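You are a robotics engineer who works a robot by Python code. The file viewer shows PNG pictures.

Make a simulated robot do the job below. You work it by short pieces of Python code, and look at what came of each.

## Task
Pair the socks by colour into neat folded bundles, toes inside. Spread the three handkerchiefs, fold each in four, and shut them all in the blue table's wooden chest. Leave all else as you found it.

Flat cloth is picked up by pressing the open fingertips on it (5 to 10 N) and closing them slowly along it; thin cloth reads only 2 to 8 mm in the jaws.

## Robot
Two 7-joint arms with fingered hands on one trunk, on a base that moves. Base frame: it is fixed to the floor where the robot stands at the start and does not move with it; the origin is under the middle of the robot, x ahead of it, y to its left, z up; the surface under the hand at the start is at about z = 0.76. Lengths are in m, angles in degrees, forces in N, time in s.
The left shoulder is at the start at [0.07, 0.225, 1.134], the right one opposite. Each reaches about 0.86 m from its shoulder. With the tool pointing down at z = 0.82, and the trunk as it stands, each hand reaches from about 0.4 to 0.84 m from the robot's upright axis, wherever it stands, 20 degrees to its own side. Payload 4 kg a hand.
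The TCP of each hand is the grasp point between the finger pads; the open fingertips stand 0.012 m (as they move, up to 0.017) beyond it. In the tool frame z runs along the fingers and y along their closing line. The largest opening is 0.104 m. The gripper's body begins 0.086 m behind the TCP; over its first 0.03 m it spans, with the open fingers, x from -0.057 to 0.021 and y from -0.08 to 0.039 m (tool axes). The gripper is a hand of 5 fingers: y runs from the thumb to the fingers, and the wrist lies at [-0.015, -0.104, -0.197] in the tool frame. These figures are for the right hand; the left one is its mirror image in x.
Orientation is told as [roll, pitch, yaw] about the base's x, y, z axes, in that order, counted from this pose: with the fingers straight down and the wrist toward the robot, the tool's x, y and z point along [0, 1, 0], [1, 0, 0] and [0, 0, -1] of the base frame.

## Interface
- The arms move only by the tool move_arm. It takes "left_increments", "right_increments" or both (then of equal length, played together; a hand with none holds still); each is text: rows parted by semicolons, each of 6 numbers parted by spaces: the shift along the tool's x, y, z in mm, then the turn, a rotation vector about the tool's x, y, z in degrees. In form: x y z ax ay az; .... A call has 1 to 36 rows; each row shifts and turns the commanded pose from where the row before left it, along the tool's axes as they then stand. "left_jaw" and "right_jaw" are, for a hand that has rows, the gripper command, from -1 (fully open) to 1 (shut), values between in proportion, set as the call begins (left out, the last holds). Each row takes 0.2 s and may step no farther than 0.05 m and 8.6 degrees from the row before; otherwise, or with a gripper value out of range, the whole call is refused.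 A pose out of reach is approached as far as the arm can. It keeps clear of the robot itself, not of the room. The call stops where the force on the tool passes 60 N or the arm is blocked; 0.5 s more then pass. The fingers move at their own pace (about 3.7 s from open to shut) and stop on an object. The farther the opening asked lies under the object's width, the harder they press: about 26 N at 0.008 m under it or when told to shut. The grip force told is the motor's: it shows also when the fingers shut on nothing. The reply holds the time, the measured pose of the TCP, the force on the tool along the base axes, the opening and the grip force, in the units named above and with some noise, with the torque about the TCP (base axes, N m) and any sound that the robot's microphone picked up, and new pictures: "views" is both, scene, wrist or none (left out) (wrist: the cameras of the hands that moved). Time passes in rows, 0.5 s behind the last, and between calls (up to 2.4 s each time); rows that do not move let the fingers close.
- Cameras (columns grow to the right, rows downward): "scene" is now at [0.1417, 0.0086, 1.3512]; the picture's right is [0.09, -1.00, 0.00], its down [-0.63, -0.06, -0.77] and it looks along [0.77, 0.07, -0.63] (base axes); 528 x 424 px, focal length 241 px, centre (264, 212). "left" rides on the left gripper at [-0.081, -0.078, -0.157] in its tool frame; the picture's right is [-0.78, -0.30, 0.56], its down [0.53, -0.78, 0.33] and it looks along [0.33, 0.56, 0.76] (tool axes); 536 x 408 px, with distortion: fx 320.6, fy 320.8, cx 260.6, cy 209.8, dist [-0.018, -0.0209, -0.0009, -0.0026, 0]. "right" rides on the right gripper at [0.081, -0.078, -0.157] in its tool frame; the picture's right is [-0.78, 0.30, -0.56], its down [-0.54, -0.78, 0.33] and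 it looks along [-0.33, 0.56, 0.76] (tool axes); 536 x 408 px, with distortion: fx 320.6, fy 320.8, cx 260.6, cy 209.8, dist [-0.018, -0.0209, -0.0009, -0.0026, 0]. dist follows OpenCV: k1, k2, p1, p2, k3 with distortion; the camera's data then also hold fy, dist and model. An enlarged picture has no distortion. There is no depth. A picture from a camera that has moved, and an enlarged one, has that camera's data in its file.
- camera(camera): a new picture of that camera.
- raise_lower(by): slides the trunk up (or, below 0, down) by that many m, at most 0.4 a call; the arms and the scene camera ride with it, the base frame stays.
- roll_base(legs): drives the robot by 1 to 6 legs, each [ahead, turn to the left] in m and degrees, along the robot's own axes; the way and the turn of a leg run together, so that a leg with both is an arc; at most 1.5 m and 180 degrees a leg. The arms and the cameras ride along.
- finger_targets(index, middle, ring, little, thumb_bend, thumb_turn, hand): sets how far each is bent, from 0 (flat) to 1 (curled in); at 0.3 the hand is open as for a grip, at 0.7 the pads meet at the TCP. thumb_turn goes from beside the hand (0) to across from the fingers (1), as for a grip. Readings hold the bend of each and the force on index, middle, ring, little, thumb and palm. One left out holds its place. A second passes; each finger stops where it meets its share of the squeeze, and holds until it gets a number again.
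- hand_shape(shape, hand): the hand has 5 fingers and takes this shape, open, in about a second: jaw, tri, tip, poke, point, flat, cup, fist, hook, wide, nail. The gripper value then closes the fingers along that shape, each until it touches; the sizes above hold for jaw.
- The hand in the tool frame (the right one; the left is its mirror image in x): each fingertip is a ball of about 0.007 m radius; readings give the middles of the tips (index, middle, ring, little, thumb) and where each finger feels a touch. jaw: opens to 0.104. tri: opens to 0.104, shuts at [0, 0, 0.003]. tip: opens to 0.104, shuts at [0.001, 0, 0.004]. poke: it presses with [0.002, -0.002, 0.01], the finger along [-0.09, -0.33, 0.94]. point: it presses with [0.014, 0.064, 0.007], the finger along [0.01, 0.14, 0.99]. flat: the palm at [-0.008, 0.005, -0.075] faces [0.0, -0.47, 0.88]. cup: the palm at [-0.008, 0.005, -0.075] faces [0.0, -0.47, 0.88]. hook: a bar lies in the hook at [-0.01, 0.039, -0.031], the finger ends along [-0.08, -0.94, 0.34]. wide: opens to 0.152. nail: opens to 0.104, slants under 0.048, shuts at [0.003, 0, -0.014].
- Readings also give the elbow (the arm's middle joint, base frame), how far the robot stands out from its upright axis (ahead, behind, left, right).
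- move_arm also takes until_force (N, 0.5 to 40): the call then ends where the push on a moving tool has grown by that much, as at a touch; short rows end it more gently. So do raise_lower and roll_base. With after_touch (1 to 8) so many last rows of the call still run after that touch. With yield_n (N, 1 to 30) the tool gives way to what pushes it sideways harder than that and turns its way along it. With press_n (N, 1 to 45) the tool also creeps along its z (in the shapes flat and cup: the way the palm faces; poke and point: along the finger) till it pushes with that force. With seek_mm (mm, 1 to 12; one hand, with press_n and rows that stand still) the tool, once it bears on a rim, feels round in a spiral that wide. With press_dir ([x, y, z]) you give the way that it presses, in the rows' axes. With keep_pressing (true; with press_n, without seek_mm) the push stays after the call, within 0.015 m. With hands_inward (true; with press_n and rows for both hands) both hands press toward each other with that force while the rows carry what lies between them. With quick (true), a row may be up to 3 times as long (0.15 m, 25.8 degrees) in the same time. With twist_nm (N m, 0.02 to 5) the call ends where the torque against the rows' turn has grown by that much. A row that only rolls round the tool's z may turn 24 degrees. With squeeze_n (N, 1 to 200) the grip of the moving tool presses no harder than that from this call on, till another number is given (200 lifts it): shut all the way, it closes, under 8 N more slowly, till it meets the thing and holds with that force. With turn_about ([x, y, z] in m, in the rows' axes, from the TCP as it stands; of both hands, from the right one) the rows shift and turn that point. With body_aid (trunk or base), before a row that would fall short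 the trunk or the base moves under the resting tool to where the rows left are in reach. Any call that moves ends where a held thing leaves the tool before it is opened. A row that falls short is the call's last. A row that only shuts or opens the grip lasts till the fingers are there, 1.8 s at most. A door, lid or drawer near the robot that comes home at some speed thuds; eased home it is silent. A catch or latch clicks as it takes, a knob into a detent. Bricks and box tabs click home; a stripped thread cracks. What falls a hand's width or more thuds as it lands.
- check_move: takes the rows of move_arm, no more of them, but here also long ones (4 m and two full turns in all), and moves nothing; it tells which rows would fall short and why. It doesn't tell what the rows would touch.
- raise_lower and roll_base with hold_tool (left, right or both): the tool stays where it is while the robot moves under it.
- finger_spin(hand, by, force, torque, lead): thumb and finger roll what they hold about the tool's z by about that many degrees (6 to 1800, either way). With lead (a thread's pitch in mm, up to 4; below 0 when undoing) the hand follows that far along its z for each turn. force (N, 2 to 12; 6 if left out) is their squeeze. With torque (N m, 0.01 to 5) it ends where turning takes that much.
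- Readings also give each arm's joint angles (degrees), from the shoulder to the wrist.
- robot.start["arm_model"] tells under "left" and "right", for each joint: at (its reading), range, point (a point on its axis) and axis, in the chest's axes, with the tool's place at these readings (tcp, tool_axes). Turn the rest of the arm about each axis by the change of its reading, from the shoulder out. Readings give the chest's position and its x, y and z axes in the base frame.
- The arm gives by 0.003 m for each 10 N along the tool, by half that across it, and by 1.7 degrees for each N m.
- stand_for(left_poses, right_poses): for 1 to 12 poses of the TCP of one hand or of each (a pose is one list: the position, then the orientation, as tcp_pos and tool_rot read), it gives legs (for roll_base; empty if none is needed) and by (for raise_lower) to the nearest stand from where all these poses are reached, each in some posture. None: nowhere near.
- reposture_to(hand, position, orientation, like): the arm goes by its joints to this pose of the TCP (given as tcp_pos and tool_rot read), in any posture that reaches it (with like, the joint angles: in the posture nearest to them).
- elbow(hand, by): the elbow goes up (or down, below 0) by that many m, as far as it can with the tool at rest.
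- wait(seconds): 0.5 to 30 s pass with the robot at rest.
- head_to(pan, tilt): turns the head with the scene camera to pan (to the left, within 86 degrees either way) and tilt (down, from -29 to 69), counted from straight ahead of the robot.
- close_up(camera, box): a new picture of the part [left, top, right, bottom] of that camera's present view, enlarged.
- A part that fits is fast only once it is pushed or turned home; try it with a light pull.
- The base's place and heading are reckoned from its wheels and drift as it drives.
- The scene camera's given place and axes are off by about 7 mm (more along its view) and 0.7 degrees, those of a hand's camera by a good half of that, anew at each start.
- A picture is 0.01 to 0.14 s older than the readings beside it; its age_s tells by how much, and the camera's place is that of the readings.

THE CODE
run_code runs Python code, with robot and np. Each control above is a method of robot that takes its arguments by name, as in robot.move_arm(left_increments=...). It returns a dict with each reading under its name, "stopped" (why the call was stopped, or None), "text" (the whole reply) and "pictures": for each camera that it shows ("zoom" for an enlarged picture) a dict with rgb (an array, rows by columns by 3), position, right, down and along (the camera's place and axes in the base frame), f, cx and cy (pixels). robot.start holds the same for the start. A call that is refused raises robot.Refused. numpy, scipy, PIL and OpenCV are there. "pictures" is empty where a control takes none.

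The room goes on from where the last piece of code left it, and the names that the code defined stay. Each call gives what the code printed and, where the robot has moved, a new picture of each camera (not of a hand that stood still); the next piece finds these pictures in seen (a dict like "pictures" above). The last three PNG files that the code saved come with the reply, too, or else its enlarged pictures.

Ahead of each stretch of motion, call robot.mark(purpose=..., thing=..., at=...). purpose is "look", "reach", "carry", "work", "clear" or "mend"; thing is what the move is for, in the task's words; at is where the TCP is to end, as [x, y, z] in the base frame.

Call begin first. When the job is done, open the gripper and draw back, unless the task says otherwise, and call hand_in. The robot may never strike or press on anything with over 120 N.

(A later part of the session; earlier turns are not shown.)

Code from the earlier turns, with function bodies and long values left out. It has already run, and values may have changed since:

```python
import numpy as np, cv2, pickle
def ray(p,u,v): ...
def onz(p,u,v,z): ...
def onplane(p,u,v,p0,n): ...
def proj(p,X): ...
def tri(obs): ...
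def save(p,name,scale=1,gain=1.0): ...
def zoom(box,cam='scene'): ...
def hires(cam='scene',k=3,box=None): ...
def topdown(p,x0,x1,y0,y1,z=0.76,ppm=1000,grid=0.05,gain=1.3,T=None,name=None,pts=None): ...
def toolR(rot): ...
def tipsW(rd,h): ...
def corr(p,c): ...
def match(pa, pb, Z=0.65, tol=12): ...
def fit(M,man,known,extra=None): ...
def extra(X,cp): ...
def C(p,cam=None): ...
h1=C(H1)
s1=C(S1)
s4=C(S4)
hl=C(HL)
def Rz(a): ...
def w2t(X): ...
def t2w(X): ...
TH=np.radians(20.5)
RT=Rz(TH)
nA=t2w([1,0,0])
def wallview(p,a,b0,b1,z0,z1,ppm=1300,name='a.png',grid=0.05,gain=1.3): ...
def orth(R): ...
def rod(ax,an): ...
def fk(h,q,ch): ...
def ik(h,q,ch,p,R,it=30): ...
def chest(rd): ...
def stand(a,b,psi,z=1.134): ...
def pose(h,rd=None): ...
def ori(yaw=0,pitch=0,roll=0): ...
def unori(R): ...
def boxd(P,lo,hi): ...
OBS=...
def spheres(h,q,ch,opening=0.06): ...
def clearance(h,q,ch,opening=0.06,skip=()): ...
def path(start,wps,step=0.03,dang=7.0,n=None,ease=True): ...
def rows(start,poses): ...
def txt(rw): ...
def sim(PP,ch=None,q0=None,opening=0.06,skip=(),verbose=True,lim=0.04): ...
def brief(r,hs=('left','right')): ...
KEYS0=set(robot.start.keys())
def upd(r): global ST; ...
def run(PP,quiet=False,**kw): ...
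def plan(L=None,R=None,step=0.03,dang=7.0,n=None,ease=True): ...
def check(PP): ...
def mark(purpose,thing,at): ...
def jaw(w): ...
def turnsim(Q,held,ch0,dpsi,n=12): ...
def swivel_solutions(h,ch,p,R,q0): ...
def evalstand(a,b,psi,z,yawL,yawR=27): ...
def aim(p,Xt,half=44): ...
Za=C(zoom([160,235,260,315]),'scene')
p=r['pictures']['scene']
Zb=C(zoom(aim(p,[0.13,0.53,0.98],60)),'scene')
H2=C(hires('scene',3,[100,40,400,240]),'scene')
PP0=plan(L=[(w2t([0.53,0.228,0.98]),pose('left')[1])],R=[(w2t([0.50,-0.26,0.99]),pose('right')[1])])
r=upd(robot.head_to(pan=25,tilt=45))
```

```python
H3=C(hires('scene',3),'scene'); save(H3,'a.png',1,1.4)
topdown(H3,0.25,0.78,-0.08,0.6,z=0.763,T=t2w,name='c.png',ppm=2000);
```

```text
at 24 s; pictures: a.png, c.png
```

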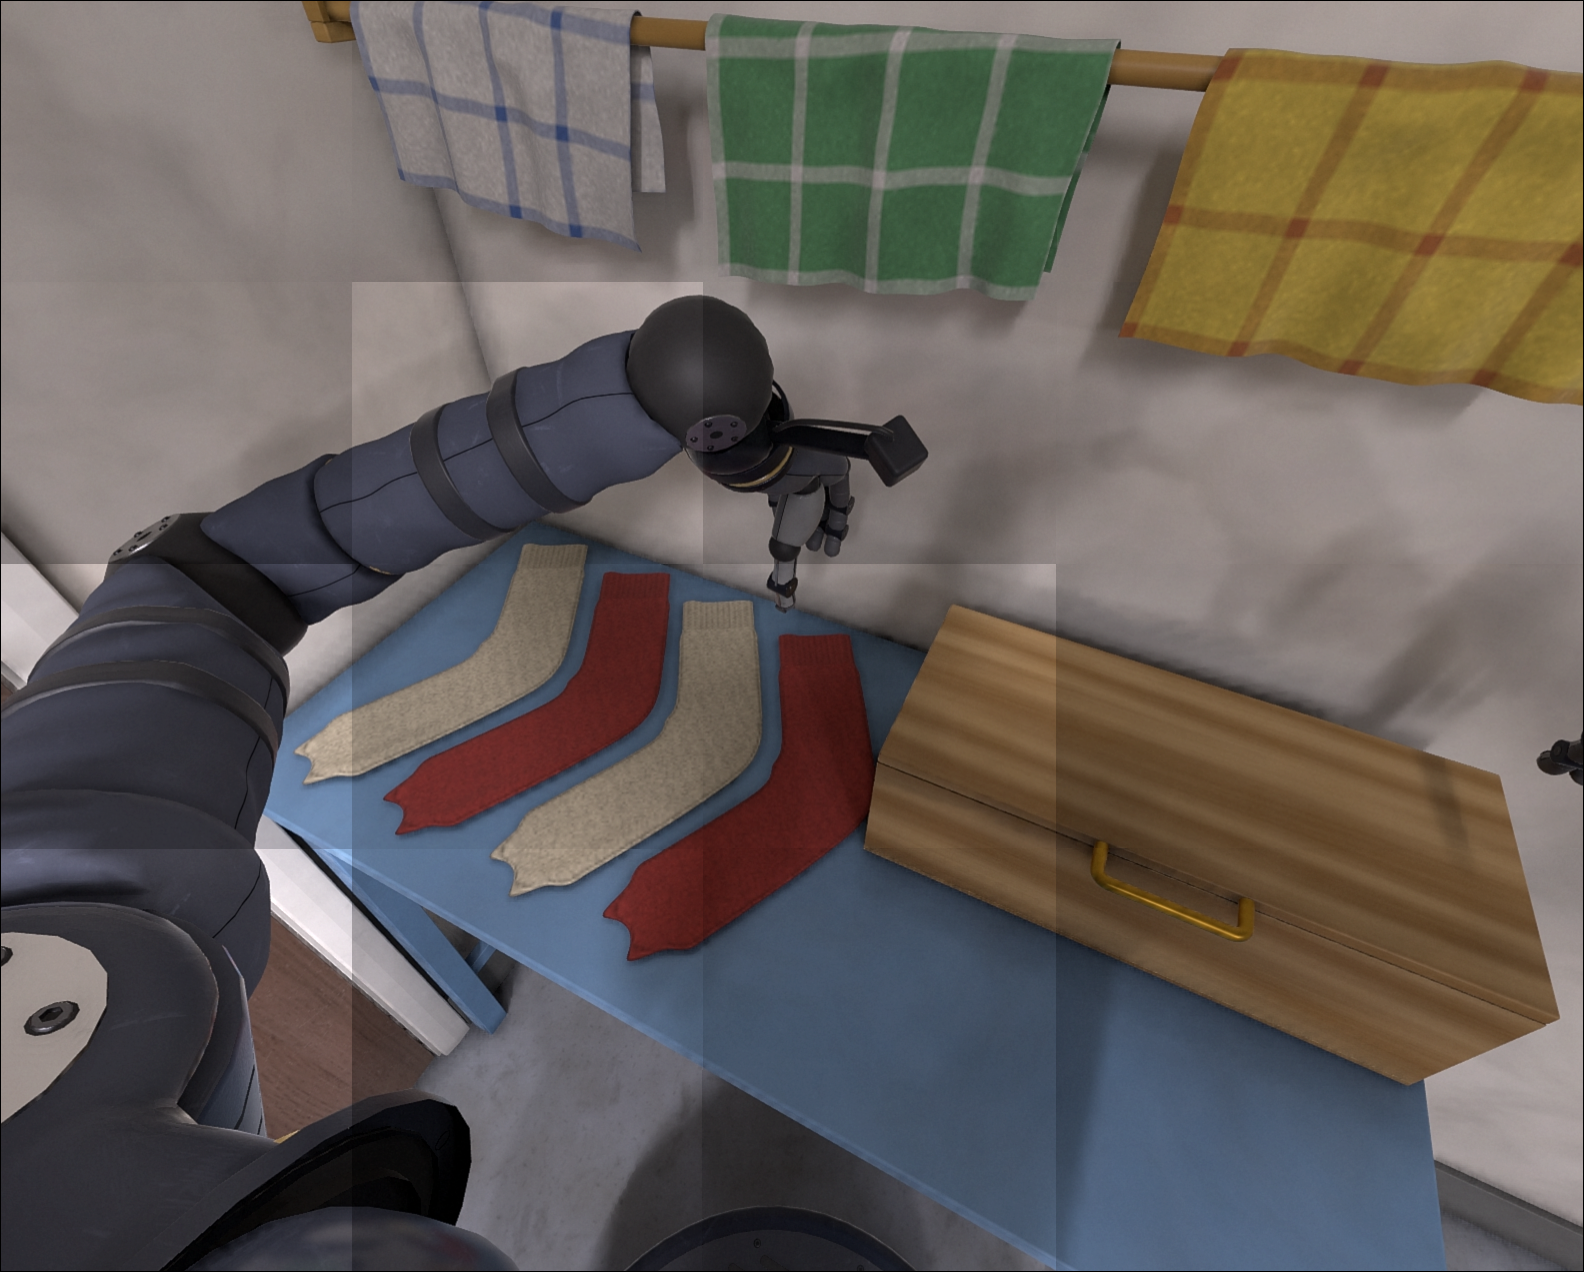

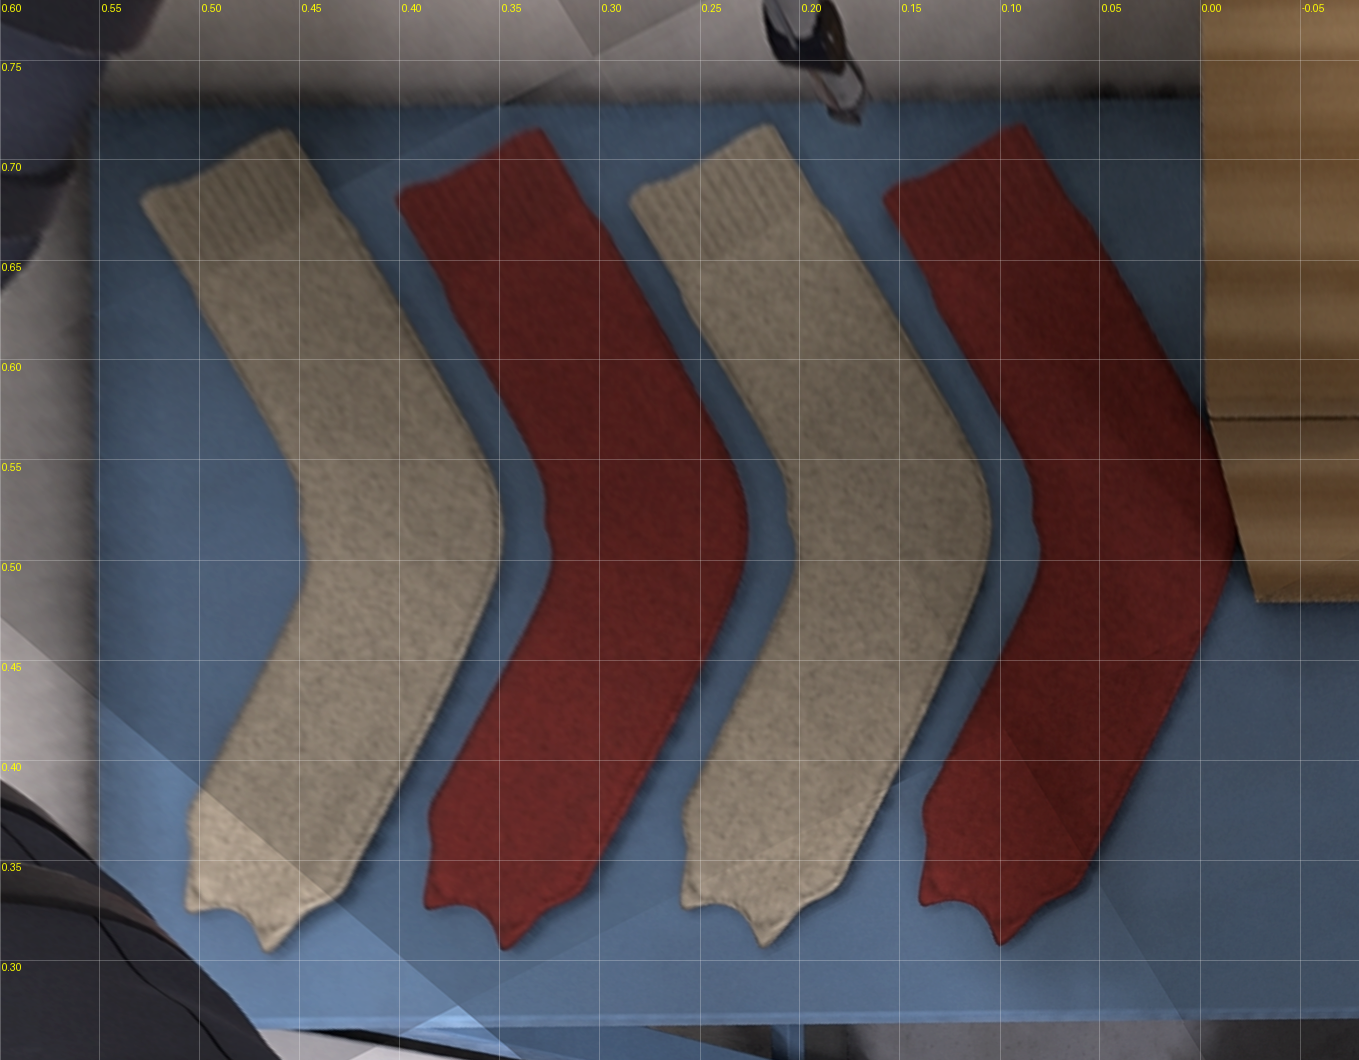

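```python
O=np.zeros(3)
def w2t(X): return (np.asarray(X,float)-O)@RT
def t2w(X): return np.asarray(X,float)@RT.T+O
def T_(p,cam=None):
    """picture with corrected mounting, expressed in the table frame"""
    q=p if p.get('done') else C(p,cam)
    q=dict(q); q['position']=w2t(q['position'])
    for k in('right','down','along'): q[k]=q[k]@RT
    return q
for p in (h1,s1,s4,hl,H2,H3): p['done']=True
th1=T_(h1); ts1=T_(s1); ts4=T_(s4); tH2=T_(H2); thl=T_(hl)
def rereg(true,seen_):
    """true: landmark places in the table frame; seen_: where they now appear in it"""
    global RT,O,TH
    A=np.array(true)[:,:2]; B=np.array(seen_)[:,:2]; a=A-A.mean(0); b=B-B.mean(0)
    an=np.arctan2((a[:,0]*b[:,1]-a[:,1]*b[:,0]).sum(),(a*b).sum()); R=Rz(an); t=np.r_[B.mean(0),0]-R@np.r_[A.mean(0),0]
    print('turn',np.degrees(an).round(2),'shift',(B-A).mean(0).round(4),'resid',np.abs((np.c_[A,np.zeros(len(A))]@R.T+t)[:,:2]-B).max().round(4))
    O=O+RT@t; TH+=an; RT=Rz(TH)
cor=[((602,1098),(630,961),.763),((238,1128),(398,835),.763),((430,1110),(513,896),.763),((661,684),(849,635),.763),((238,722),(524,545),.763),((324,698),(586,545),.763),((773,868),(864,849),.76),((1221,841),(1408,1085),.76),((762,616),(952,605),.904),((1181,600),(1500,775),.904),((1288,743),(1560,1018),.904)]
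t3=T_(H3)
rereg([onz(th1,*a,z) for a,b,z in cor],[onz(t3,*b,z) for a,b,z in cor])
t3=T_(H3)
for a,b,z in cor: print(z,tri([(th1,*a),(t3,*b)]))
print('yellow')
for a,b in(((851,343),(1119,337)),((945,335),(1238,350)),((1021,331),(1350,367)),((1103,325),(1485,378)),((960,234),(1299,229)),((1050,233),(1429,245)),((985,114),(1375,75)),((1080,111),(1534,80))): print(tri([(th1,*a),(t3,*b)]))
print('green')
for a,b in(((695,229),(977,176)),((695,108),(1005,45)),((593,110),(902,38))): print(tri([(th1,*a),(t3,*b)]))
print('blue')
for a,b in(((243,345),(575,231)),((133,337),(515,211)),((195,240),(562,133)),((95,228),(501,113)),((158,114),(558,20))): print(tri([(th1,*a),(t3,*b)]))
print(tri([(tH2,731/1.5,372/1.5),(t3,399,180)]),tri([(tH2,1142/1.5,420/1.5),(t3,665,192)]))
```

```text
turn 0.69 shift [-0.003   0.0034] resid 0.0041
0.763 (array([0.3141, 0.1014, 0.7532]), [8.11643861782477e-05, 8.116438617825669e-05])
0.763 (array([0.3129, 0.3492, 0.7577]), [0.0005835352595857674, 0.0005835352595855958])
0.763 (array([0.3164, 0.2237, 0.749 ]), [7.964185424984501e-05, 7.964185424998805e-05])
0.763 (array([0.7217, 0.0832, 0.7622]), [0.0009094538763205608, 0.000909453876320692])
0.763 (array([0.688 , 0.5235, 0.765 ]), [0.0012247556625258837, 0.001224755662525921])
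0.763 (array([0.7154, 0.4449, 0.7704]), [0.0009086311731696893, 0.0009086311731695268])
0.76 (array([ 0.4822, -0.031 ,  0.7624]), [0.0004423615613581211, 0.000442361561358298])
0.76 (array([ 0.4685, -0.431 ,  0.786 ]), [4.277583435077281e-06, 4.277583434940884e-06])
0.904 (array([ 0.6658, -0.0314,  0.9029]), [0.00028687438173549175, 0.0002868743817356105])
0.904 (array([ 0.6677, -0.4477,  0.9009]), [7.375558805284316e-05, 7.375558805279365e-05])
0.904 (array([ 0.4834, -0.4462,  0.9018]), [0.0004252147219450861, 0.0004252147219449968])
yellow
(array([ 0.6442, -0.0967,  1.1659]), [0.00031854520015147004, 0.0003185452001514031])
(array([ 0.6354, -0.1598,  1.1736]), [0.0001782115629234116, 0.00017821156292348517])
(array([ 0.6463, -0.2168,  1.1714]), [0.0004172978007686616, 0.0004172978007687321])
(array([ 0.6515, -0.2774,  1.1744]), [0.000997202954059266, 0.0009972029540592385])
(array([ 0.6511, -0.1643,  1.2317]), [0.0002904295535255479, 0.00029042955352587464])
(array([ 0.6376, -0.2184,  1.2351]), [0.00022369836568680374, 0.00022369836568644338])
(array([ 0.639 , -0.165 ,  1.2962]), [0.00025253609957488944, 0.0002525360995748729])
(array([ 0.6461, -0.2235,  1.2973]), [6.65622512196376e-05, 6.656225121984171e-05])
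green
(array([0.6462, 0.0055, 1.2376]), [0.0006207465999990808, 0.0006207465999992551])
(array([0.639 , 0.0004, 1.2982]), [0.0004997426618999168, 0.0004997426618997575])
(array([0.6433, 0.0573, 1.2973]), [6.823685832625473e-05, 6.823685832644557e-05])
blue
(array([0.6372, 0.3005, 1.1735]), [0.0002559658473246351, 0.00025596584732479077])
(array([0.6761, 0.3942, 1.1666]), [7.99767537431567e-05, 7.997675374326833e-05])
(array([0.6478, 0.3052, 1.2326]), [0.0002119535293838794, 0.00021195352938414776])
(array([0.6477, 0.358 , 1.2397]), [0.0005872424041486303, 0.0005872424041484817])
(array([0.6511, 0.2946, 1.294 ]), [9.264586027686368e-05, 9.264586027641664e-05])
(array([0.6239, 0.457 , 1.1924]), [0.00021245796028163694, 0.0002124579602816829]) (array([0.6493, 0.2239, 1.205 ]), [5.344249872967345e-05, 5.344249872997962e-05])
at 24 s; pictures: none, as the robot has not moved
```

```python
OBS['hank']=([0.62,-0.34,1.163],[0.68,0.46,1.3]); OBS['rail']=([0.625,-0.39,1.27],[0.74,0.51,1.31]); OBS['wall']=([0.737,-3,0],[1,3,3])
KEYS0|={"left joints allow a turn about the tool's z of","right joints allow a turn about the tool's z of"}
def shot(cam='scene',k=3,box=None): 
    p=hires(cam,k,box); return T_(p,cam)
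def pic(cam): return T_(robot.camera(camera=cam)['pictures'][cam],cam)
def zt(box,cam='scene'): return T_(zoom(box,cam),cam)
def boxfor(p,Ps,margin=6):
    q=proj(p,np.array(Ps)); Hh,W=p['rgb'].shape[:2]
    l,t=q.min(0)-margin; r_,b=q.max(0)+margin
    return [max(0,l),max(0,t),min(W,r_),min(Hh,b)]
def look(a0,a1,b0,b1,z=0.763,cam='scene',name='a.png',raw=None,ppm=2500,grid=0.02,pts=None,gain=1.4,zr=0.03):
    p=pic(cam); bx=boxfor(p,[[a,b,zz] for a in(a0,a1) for b in(b0,b1) for zz in(z,z+zr)])
    zp=zt(bx,cam)
    if name: topdown(zp,a0,a1,b0,b1,z=z,name=name,ppm=ppm,grid=grid,pts=pts,gain=gain)
    if raw: save(zp,raw,2,gain)
    return zp
PP=plan(L=[([0.61,0.25,0.90],ori()),([0.655,0.43,0.83],ori()),([0.66,0.443,0.795],ori())])
sim(PP); check(PP)
mark('reach','beige sock at the corner, by its cuff',[0.66,0.443,0.775])
r=run(PP); print(chest(r)[0], r['left_fingertips'])
zp=look(0.55,0.76,0.36,0.56,cam='left',raw='b.png',pts=[pose('left')[0]+pose('left')[1]@t for t in r['left_fingertips']])
```

```text
left n 16 err 0.0000 q [ 53.  58. -48.  45.  85. -49. -25.] elbow [0.27  0.342 1.033] max b 0.379 {'wall': (0.022, 'fing', 15)}
['every row is in reach']
t 27.9 stopped None {}
  left [0.6595 0.4428 0.7945] [0.1 0.2 0. ] F [-0.9, -1.1, -0.5] w 0.0604 g 0.0 [0.1, 0.0, 0.0, 0.1, 0.0, 0.1] elb [0.268 0.343 1.031] q [52.3, 58.0, -46.2, 45.5, 83.8, -49.2, -24.4]
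[ 0.0387 -0.153   1.1341] [[-0.0064, 0.0375, 0.0038], [0.0111, 0.0363, 0.0044], [0.0272, 0.0381, -0.0001], [0.0421, 0.0405, -0.0118], [0.0003, -0.0377, 0.0028]]
at 28 s; pictures: scene, left, a.png, b.png
```

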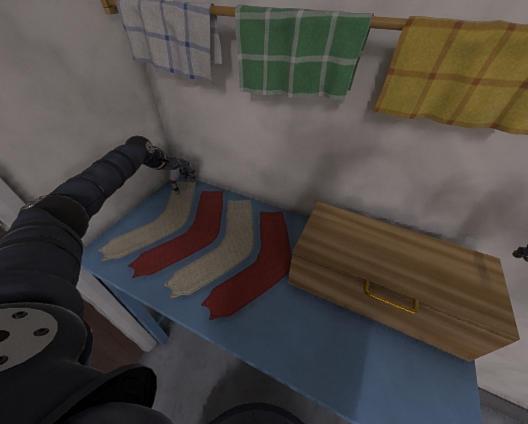

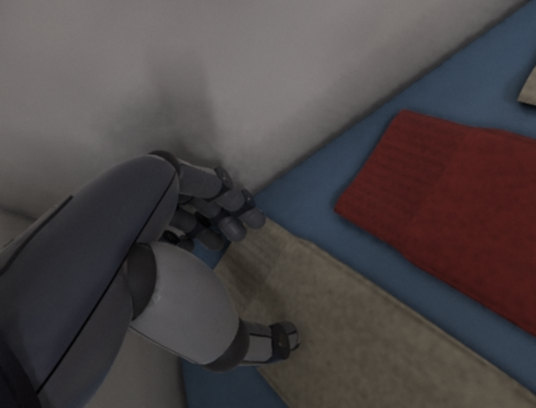

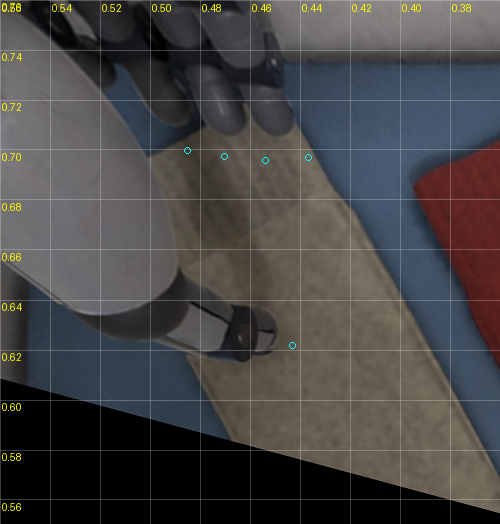

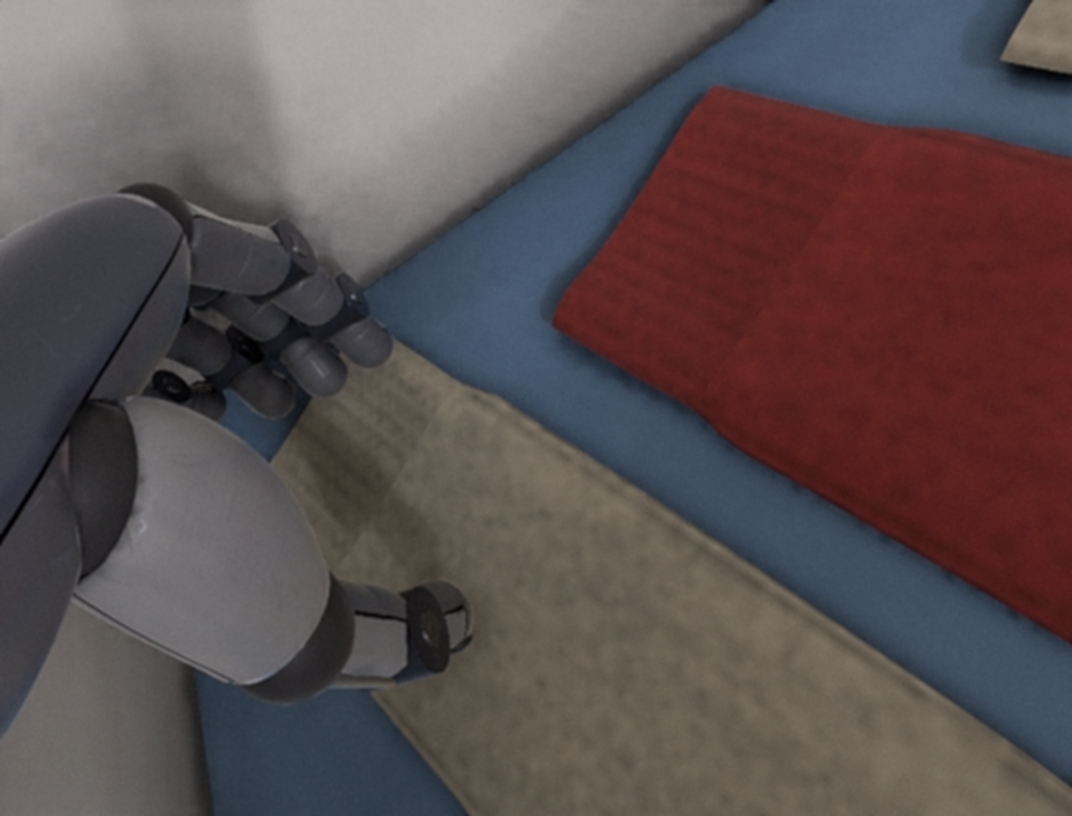

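```python
PP=plan(L=[([0.66,0.446,0.762],ori())],step=0.008,ease=False)
r=run(PP,until_force=5)
print(r['text'][:300])
```

```text
t 29.6 stopped stopped in row 5 (left hand): the force on the tool changed by as much as was asked; the commanded pose now lies on the row's line, as far along as the tool got {'stopped in row 5 (left hand)': "the force on the tool changed by as much as was asked; the commanded pose now lies on the row's line, as far along as the tool got"}
  left [0.6606 0.4451 0.7736] [0.1 0.2 0.1] F [-0.4, -1.2, 0.0] w 0.0612 g 0.0 [0.0, 0.1, 0.0, 0.1, 0.0, 0.0] elb [0.276 0.335 1.022] q [51.6, 55.5, -45.2, 41.1, 84.5, -47.7, -28.1]
clock: 29.6
left_tcp_pos: [0.4537, 0.6501, 0.7736]
left_tool_rot: [0.1, -0.2, 21.3]
left_ft_force: [-0.4, -1.2, 0.0]
left_ft_torque: [0.04, -0.17, 0.02]
left_width: 0.0612
left_finger_force: 0.0
left_shape: jaw
left_bend: [0.47, 0.47, 0.47, 0.47, 0.46, 0.99]
left_finger forces: [0.0, 0.1, 0.0, 0.1,
at 30 s; pictures: scene, left
```

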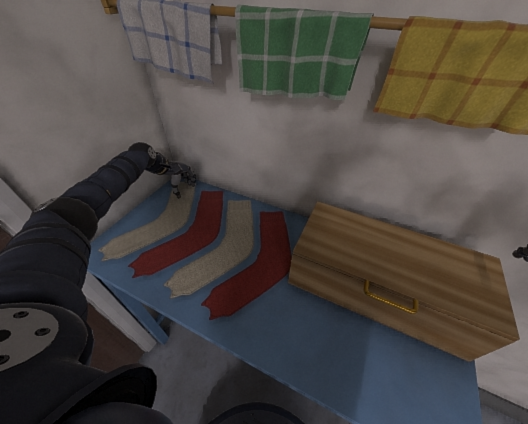

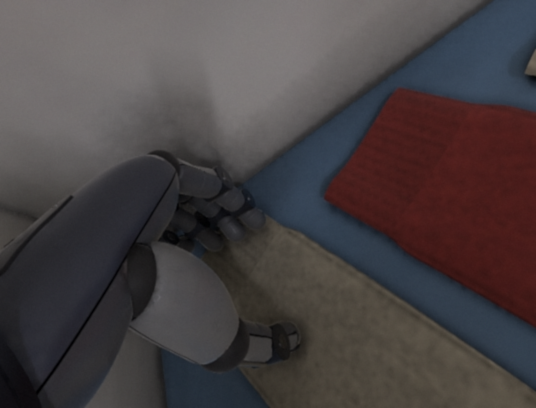

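```python
def still(hs,n,quiet=False,**kw):
    if isinstance(hs,str): hs=[hs]
    r=upd(robot.move_arm(**{h+'_increments':'; '.join(['0 0 0 0 0 0']*n) for h in hs},**kw))
    if not quiet or r['stopped']: brief(r,hs)
    return r
r=still('left',4,press_n=6)
```

```text
t 30.9 stopped None {'left_mean force': [-1.33, -1.5, 3.6], 'right_mean force': [-0.97, -1.69, -0.6]}
  left [0.6606 0.4451 0.7731] [0.2 0.5 0.1] F [-1.7, -2.0, 5.5] w 0.0608 g 0.0 [0.1, 0.0, 0.0, 0.0, 0.0, 0.1] elb [0.276 0.334 1.021] q [51.4, 55.4, -45.0, 40.9, 84.6, -47.4, -28.3]
at 31 s; pictures: scene
```

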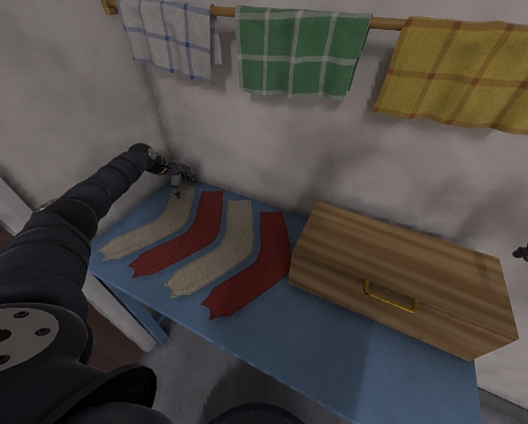

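```python
r=still('left',12,press_n=7,left_jaw=1); print(r['left_fingertips'])
zp=zt([130,130,400,400],'left'); save(zp,'a.png',2,1.8)
zp=look(0.55,0.76,0.36,0.56,name=None,raw='b.png')
```

```text
t 36.0 stopped None {'left_mean force': [-1.28, -1.81, 6.58], 'right_mean force': [-1.4, -1.87, -0.1]}
  left [0.6605 0.4449 0.7725] [ 0.2 -0.   0. ] F [-1.1, -1.3, 6.6] w 0.0 g 25.9 [0.1, 0.0, 0.0, 0.0, 0.0, 0.1] elb [0.278 0.333 1.021] q [51.8, 55.0, -45.1, 40.1, 84.5, -47.9, -28.6]
[[-0.0059, 0.0024, 0.0035], [0.0103, 0.0006, 0.0042], [0.0282, 0.0002, 0.0009], [0.0428, 0.0023, -0.0131], [0.0004, -0.011, 0.0032]]
at 36 s; pictures: scene, left, a.png, b.png
```

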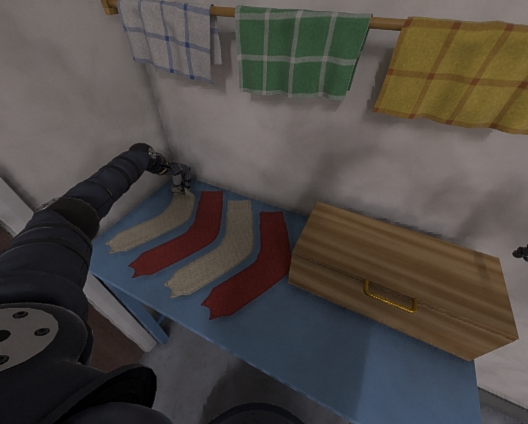

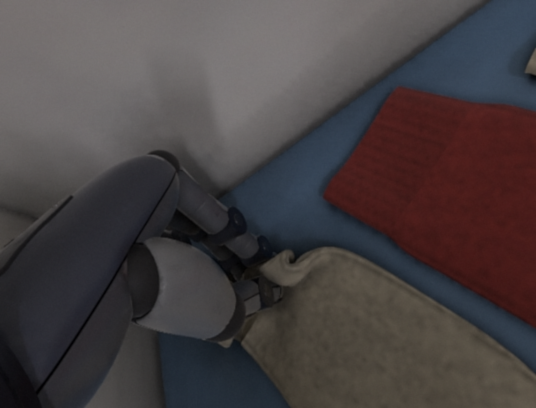

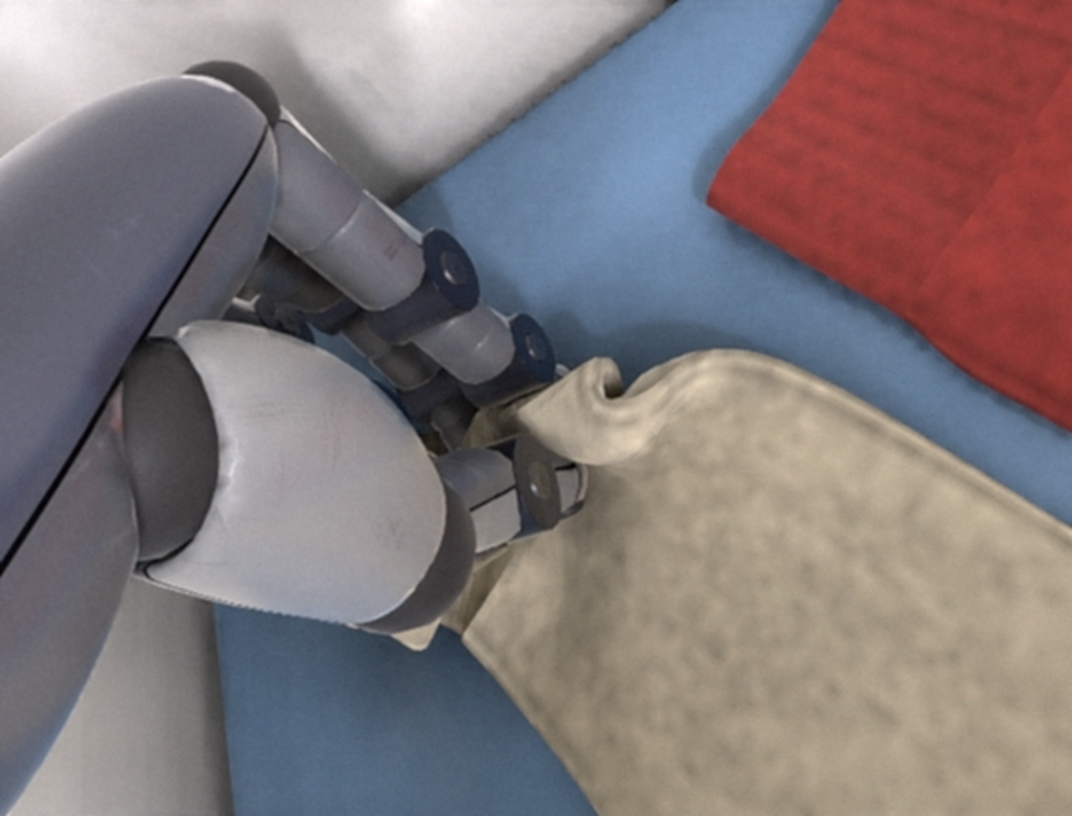

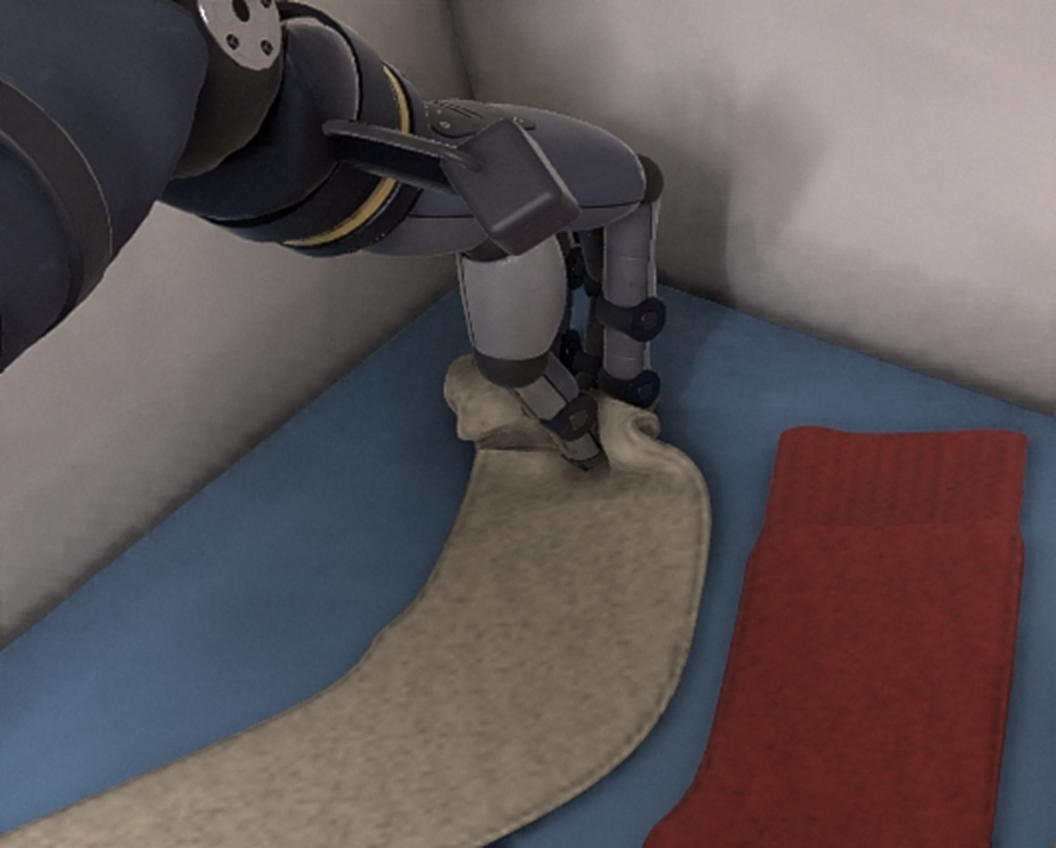

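```python
mark('carry','beige sock onto its mate',[0.66,0.20,0.785])
PP=plan(L=[([0.655,0.445,0.80],ori()),([0.56,0.44,0.92],ori())],step=0.025)
sim(PP)
r=run(PP)
zp=look(0.3,0.72,0.3,0.56,name=None,raw='b.png',zr=0.18)
```

```text
left n 9 err 0.0000 q [ 44.  85. -43.  79.  92. -54.  -9.] elbow [0.15  0.398 1.116] max b 0.398 {'wall': (0.023, 'fing', 0), 'frame': (0.033, 'fore', 8), 'handle': (0.036, 'upper', 6)}
t 38.2 stopped None {}
  left [0.5594 0.4409 0.9144] [-0.3 -0.2 -0. ] F [0.2, -1.2, -2.5] w 0.0 g 26.0 [0.1, 0.1, 0.0, 0.0, 0.0, 0.1] elb [0.15  0.399 1.114] q [41.8, 85.3, -41.4, 79.6, 91.8, -53.3, -9.1]
at 38 s; pictures: scene, left, b.png
```

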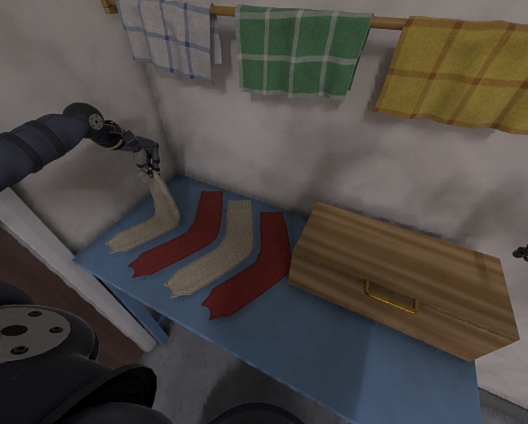

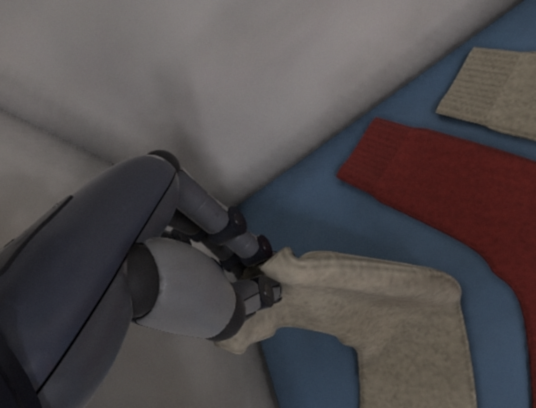

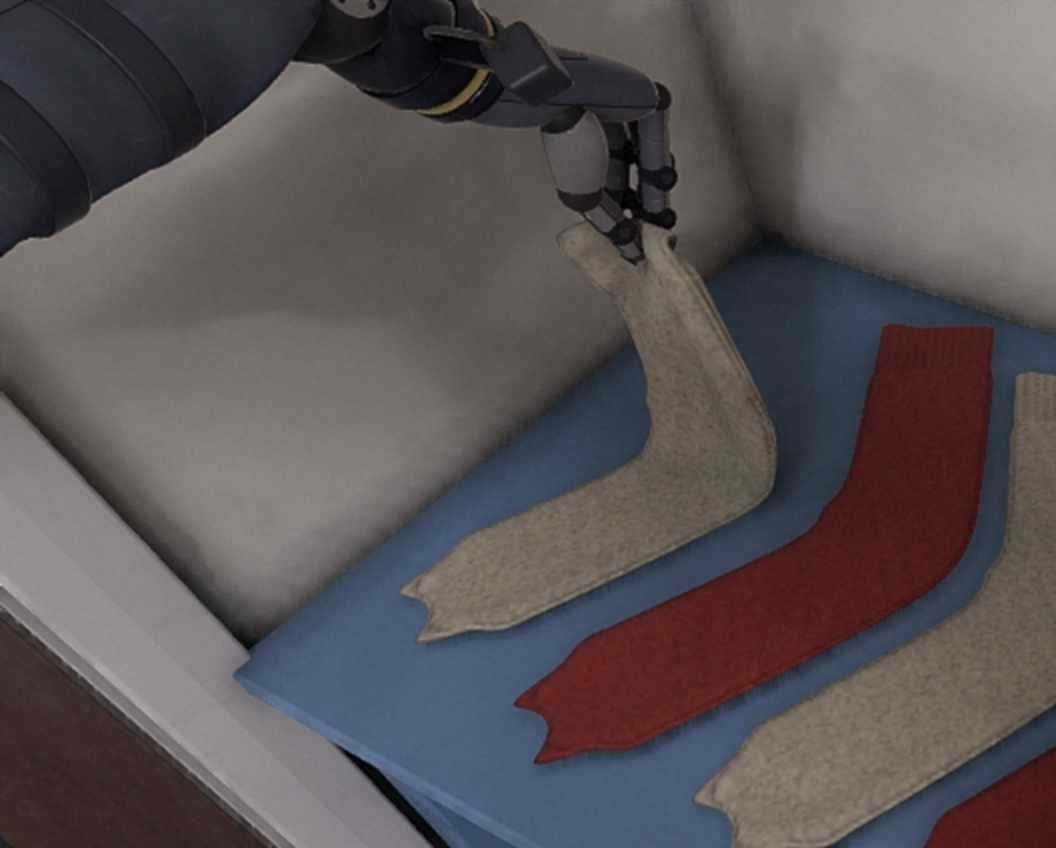

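```python
PP=plan(L=[([0.47,0.42,1.05],ori()),([0.42,0.385,1.125],ori()),([0.37,0.28,1.135],ori()),([0.345,0.203,1.125],ori())],step=0.022)
sim(PP); check(PP)
r=run(PP)
zs=look(0.28,0.45,0.1,0.32,name=None,raw='a.png',zr=0.38)
zl=zt([200,150,536,408],'left'); save(zl,'b.png',2,1.6)
```

```text
left n 22 err 0.0000 q [ 55. 129. -22. 137. 117. -65.  28.] elbow [-0.042  0.335  1.265] max b 0.402 {'frame': (0.028, 'fore', 3)}
['every row is in reach']
t 43.0 stopped None {}
  left [0.3444 0.2028 1.1242] [ 0.2 -0.   0.2] F [-0.7, 1.0, -1.4] w 0.0 g 26.2 [0.0, 0.0, 0.0, 0.0, 0.0, 0.1] elb [-0.037  0.34   1.257] q [56.1, 126.9, -21.5, 137.4, 115.7, -66.8, 29.2]
at 45 s; pictures: scene, left, a.png, b.png
```

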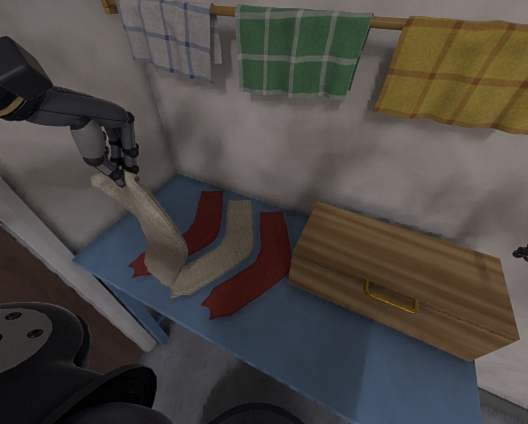

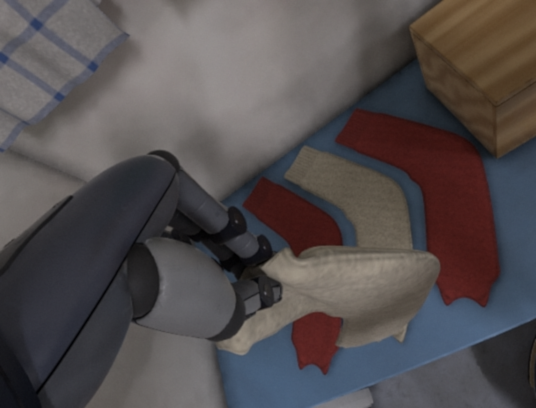

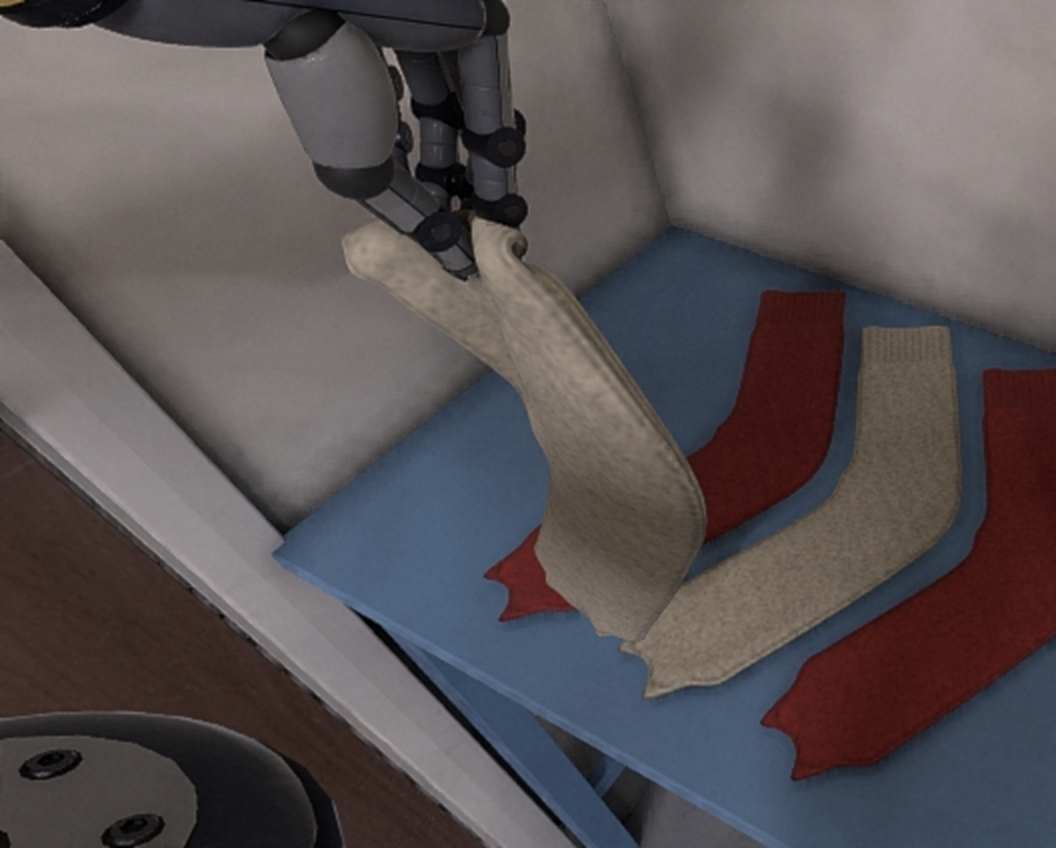

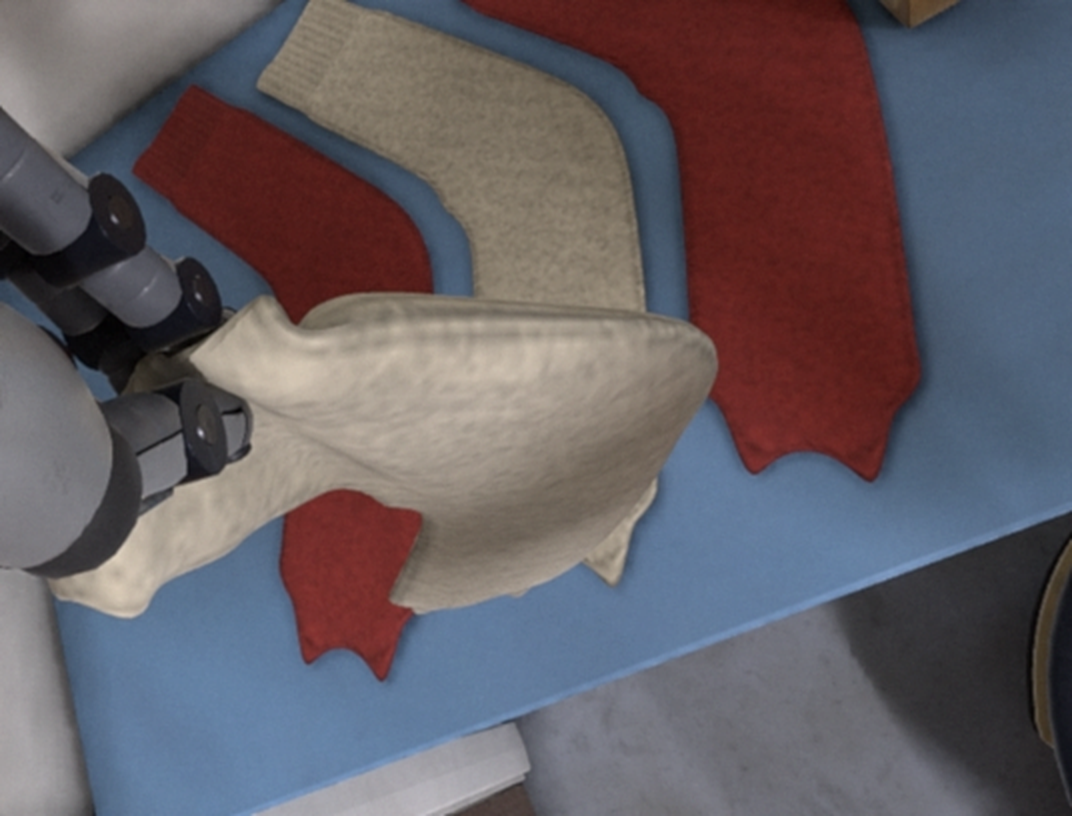

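```python
zs=zt([128,235,208,305]); save(zs,'a.png',2,1.6)
zl=zt([310,290,430,385],'left'); save(zl,'b.png',2,1.6)
```

```text
at 45 s; pictures: a.png, b.png
```

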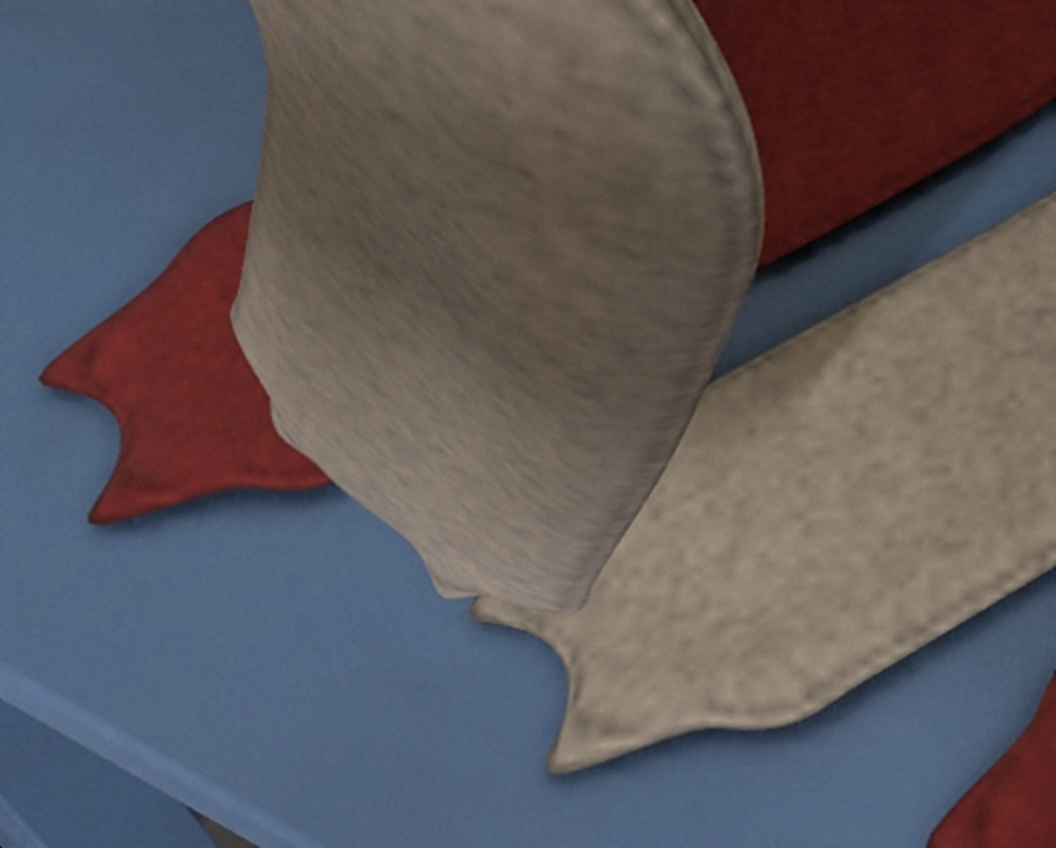

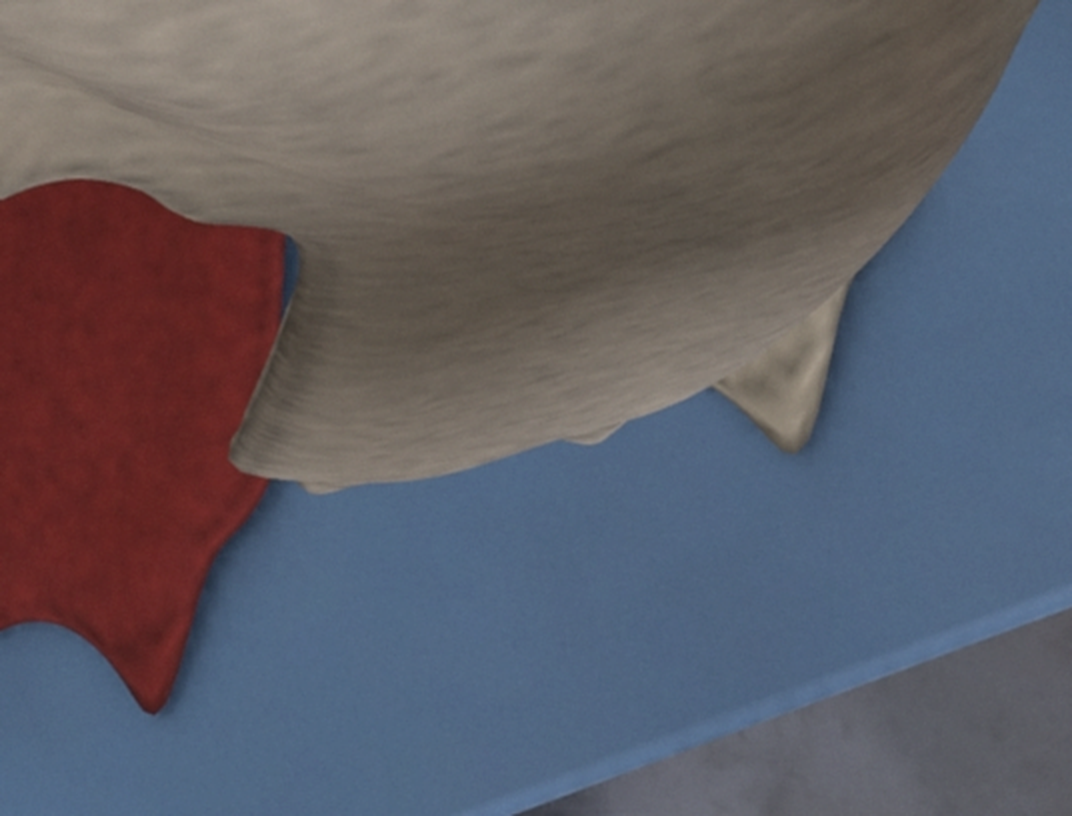

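```python
def tr(a,b,pa=None,pb=None,s=2):
    x,e=tri([(pa or zs,a[0]/s,a[1]/s),(pb or zl,b[0]/s,b[1]/s)]); print(x.round(4),np.round(e,4)); return x
tr((446,596),(590,443)); tr((281,434),(315,492)); tr((232,316),(230,458)); tr((552,772),(795,451)); tr((90,521),(153,714)); tr((575,612),(760,355));
```

```text
[0.3197 0.2385 0.8051] [0.0006 0.0006]
[0.3258 0.277  0.8293] [0.0001 0.0001]
[0.3289 0.2736 0.8698] [0.0006 0.0006]
[0.3107 0.2173 0.7643] [0.0005 0.0005]
[0.3107 0.3445 0.7673] [0. 0.]
[0.3214 0.2036 0.8222] [0.0024 0.0024]
at 45 s; pictures: none, as the robot has not moved
```

```python
PP=plan(L=[([0.331,0.184,1.10],ori()),([0.345,0.184,1.072],ori()),([0.47,0.192,0.945],ori())],step=0.016)
sim(PP); check(PP)
r=run(PP)
zs=look(0.28,0.56,0.08,0.32,z=0.767,name='a.png',raw='b.png',zr=0.18)
```

```text
left n 17 err 0.0156 q [ 21.  94. -21. 134.  65. -61.  50.] elbow [0.123 0.401 1.157] max b 0.401 {}
['left hand would fall short: row 4, 5, 7 (row 4: joint 4 at its end (1 is at the shoulder); short by 0.015 m and 0.0 degrees; another posture of the arm reaches the last pose; with body_aid the robot looks for a place from which the rows are in reach)']
t 46.3 stopped None {'left hand out of reach, approached as far as the arm can': 'row 4 (row 4: joint 4 at its end (1 is at the shoulder); short by 0.015 m and 0.0 degrees)'}
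  left [0.3331 0.185  1.096 ] [-0.3  0.1 -0.3] F [-1.7, -1.2, 0.3] w 0.0 g 26.1 [0.1, 0.0, 0.1, 0.1, 0.1, 0.0] elb [-0.048  0.338  1.25 ] q [59.1, 128.1, -25.9, 143.9, 113.4, -63.0, 32.5]
at 47 s; pictures: scene, left, a.png, b.png
```

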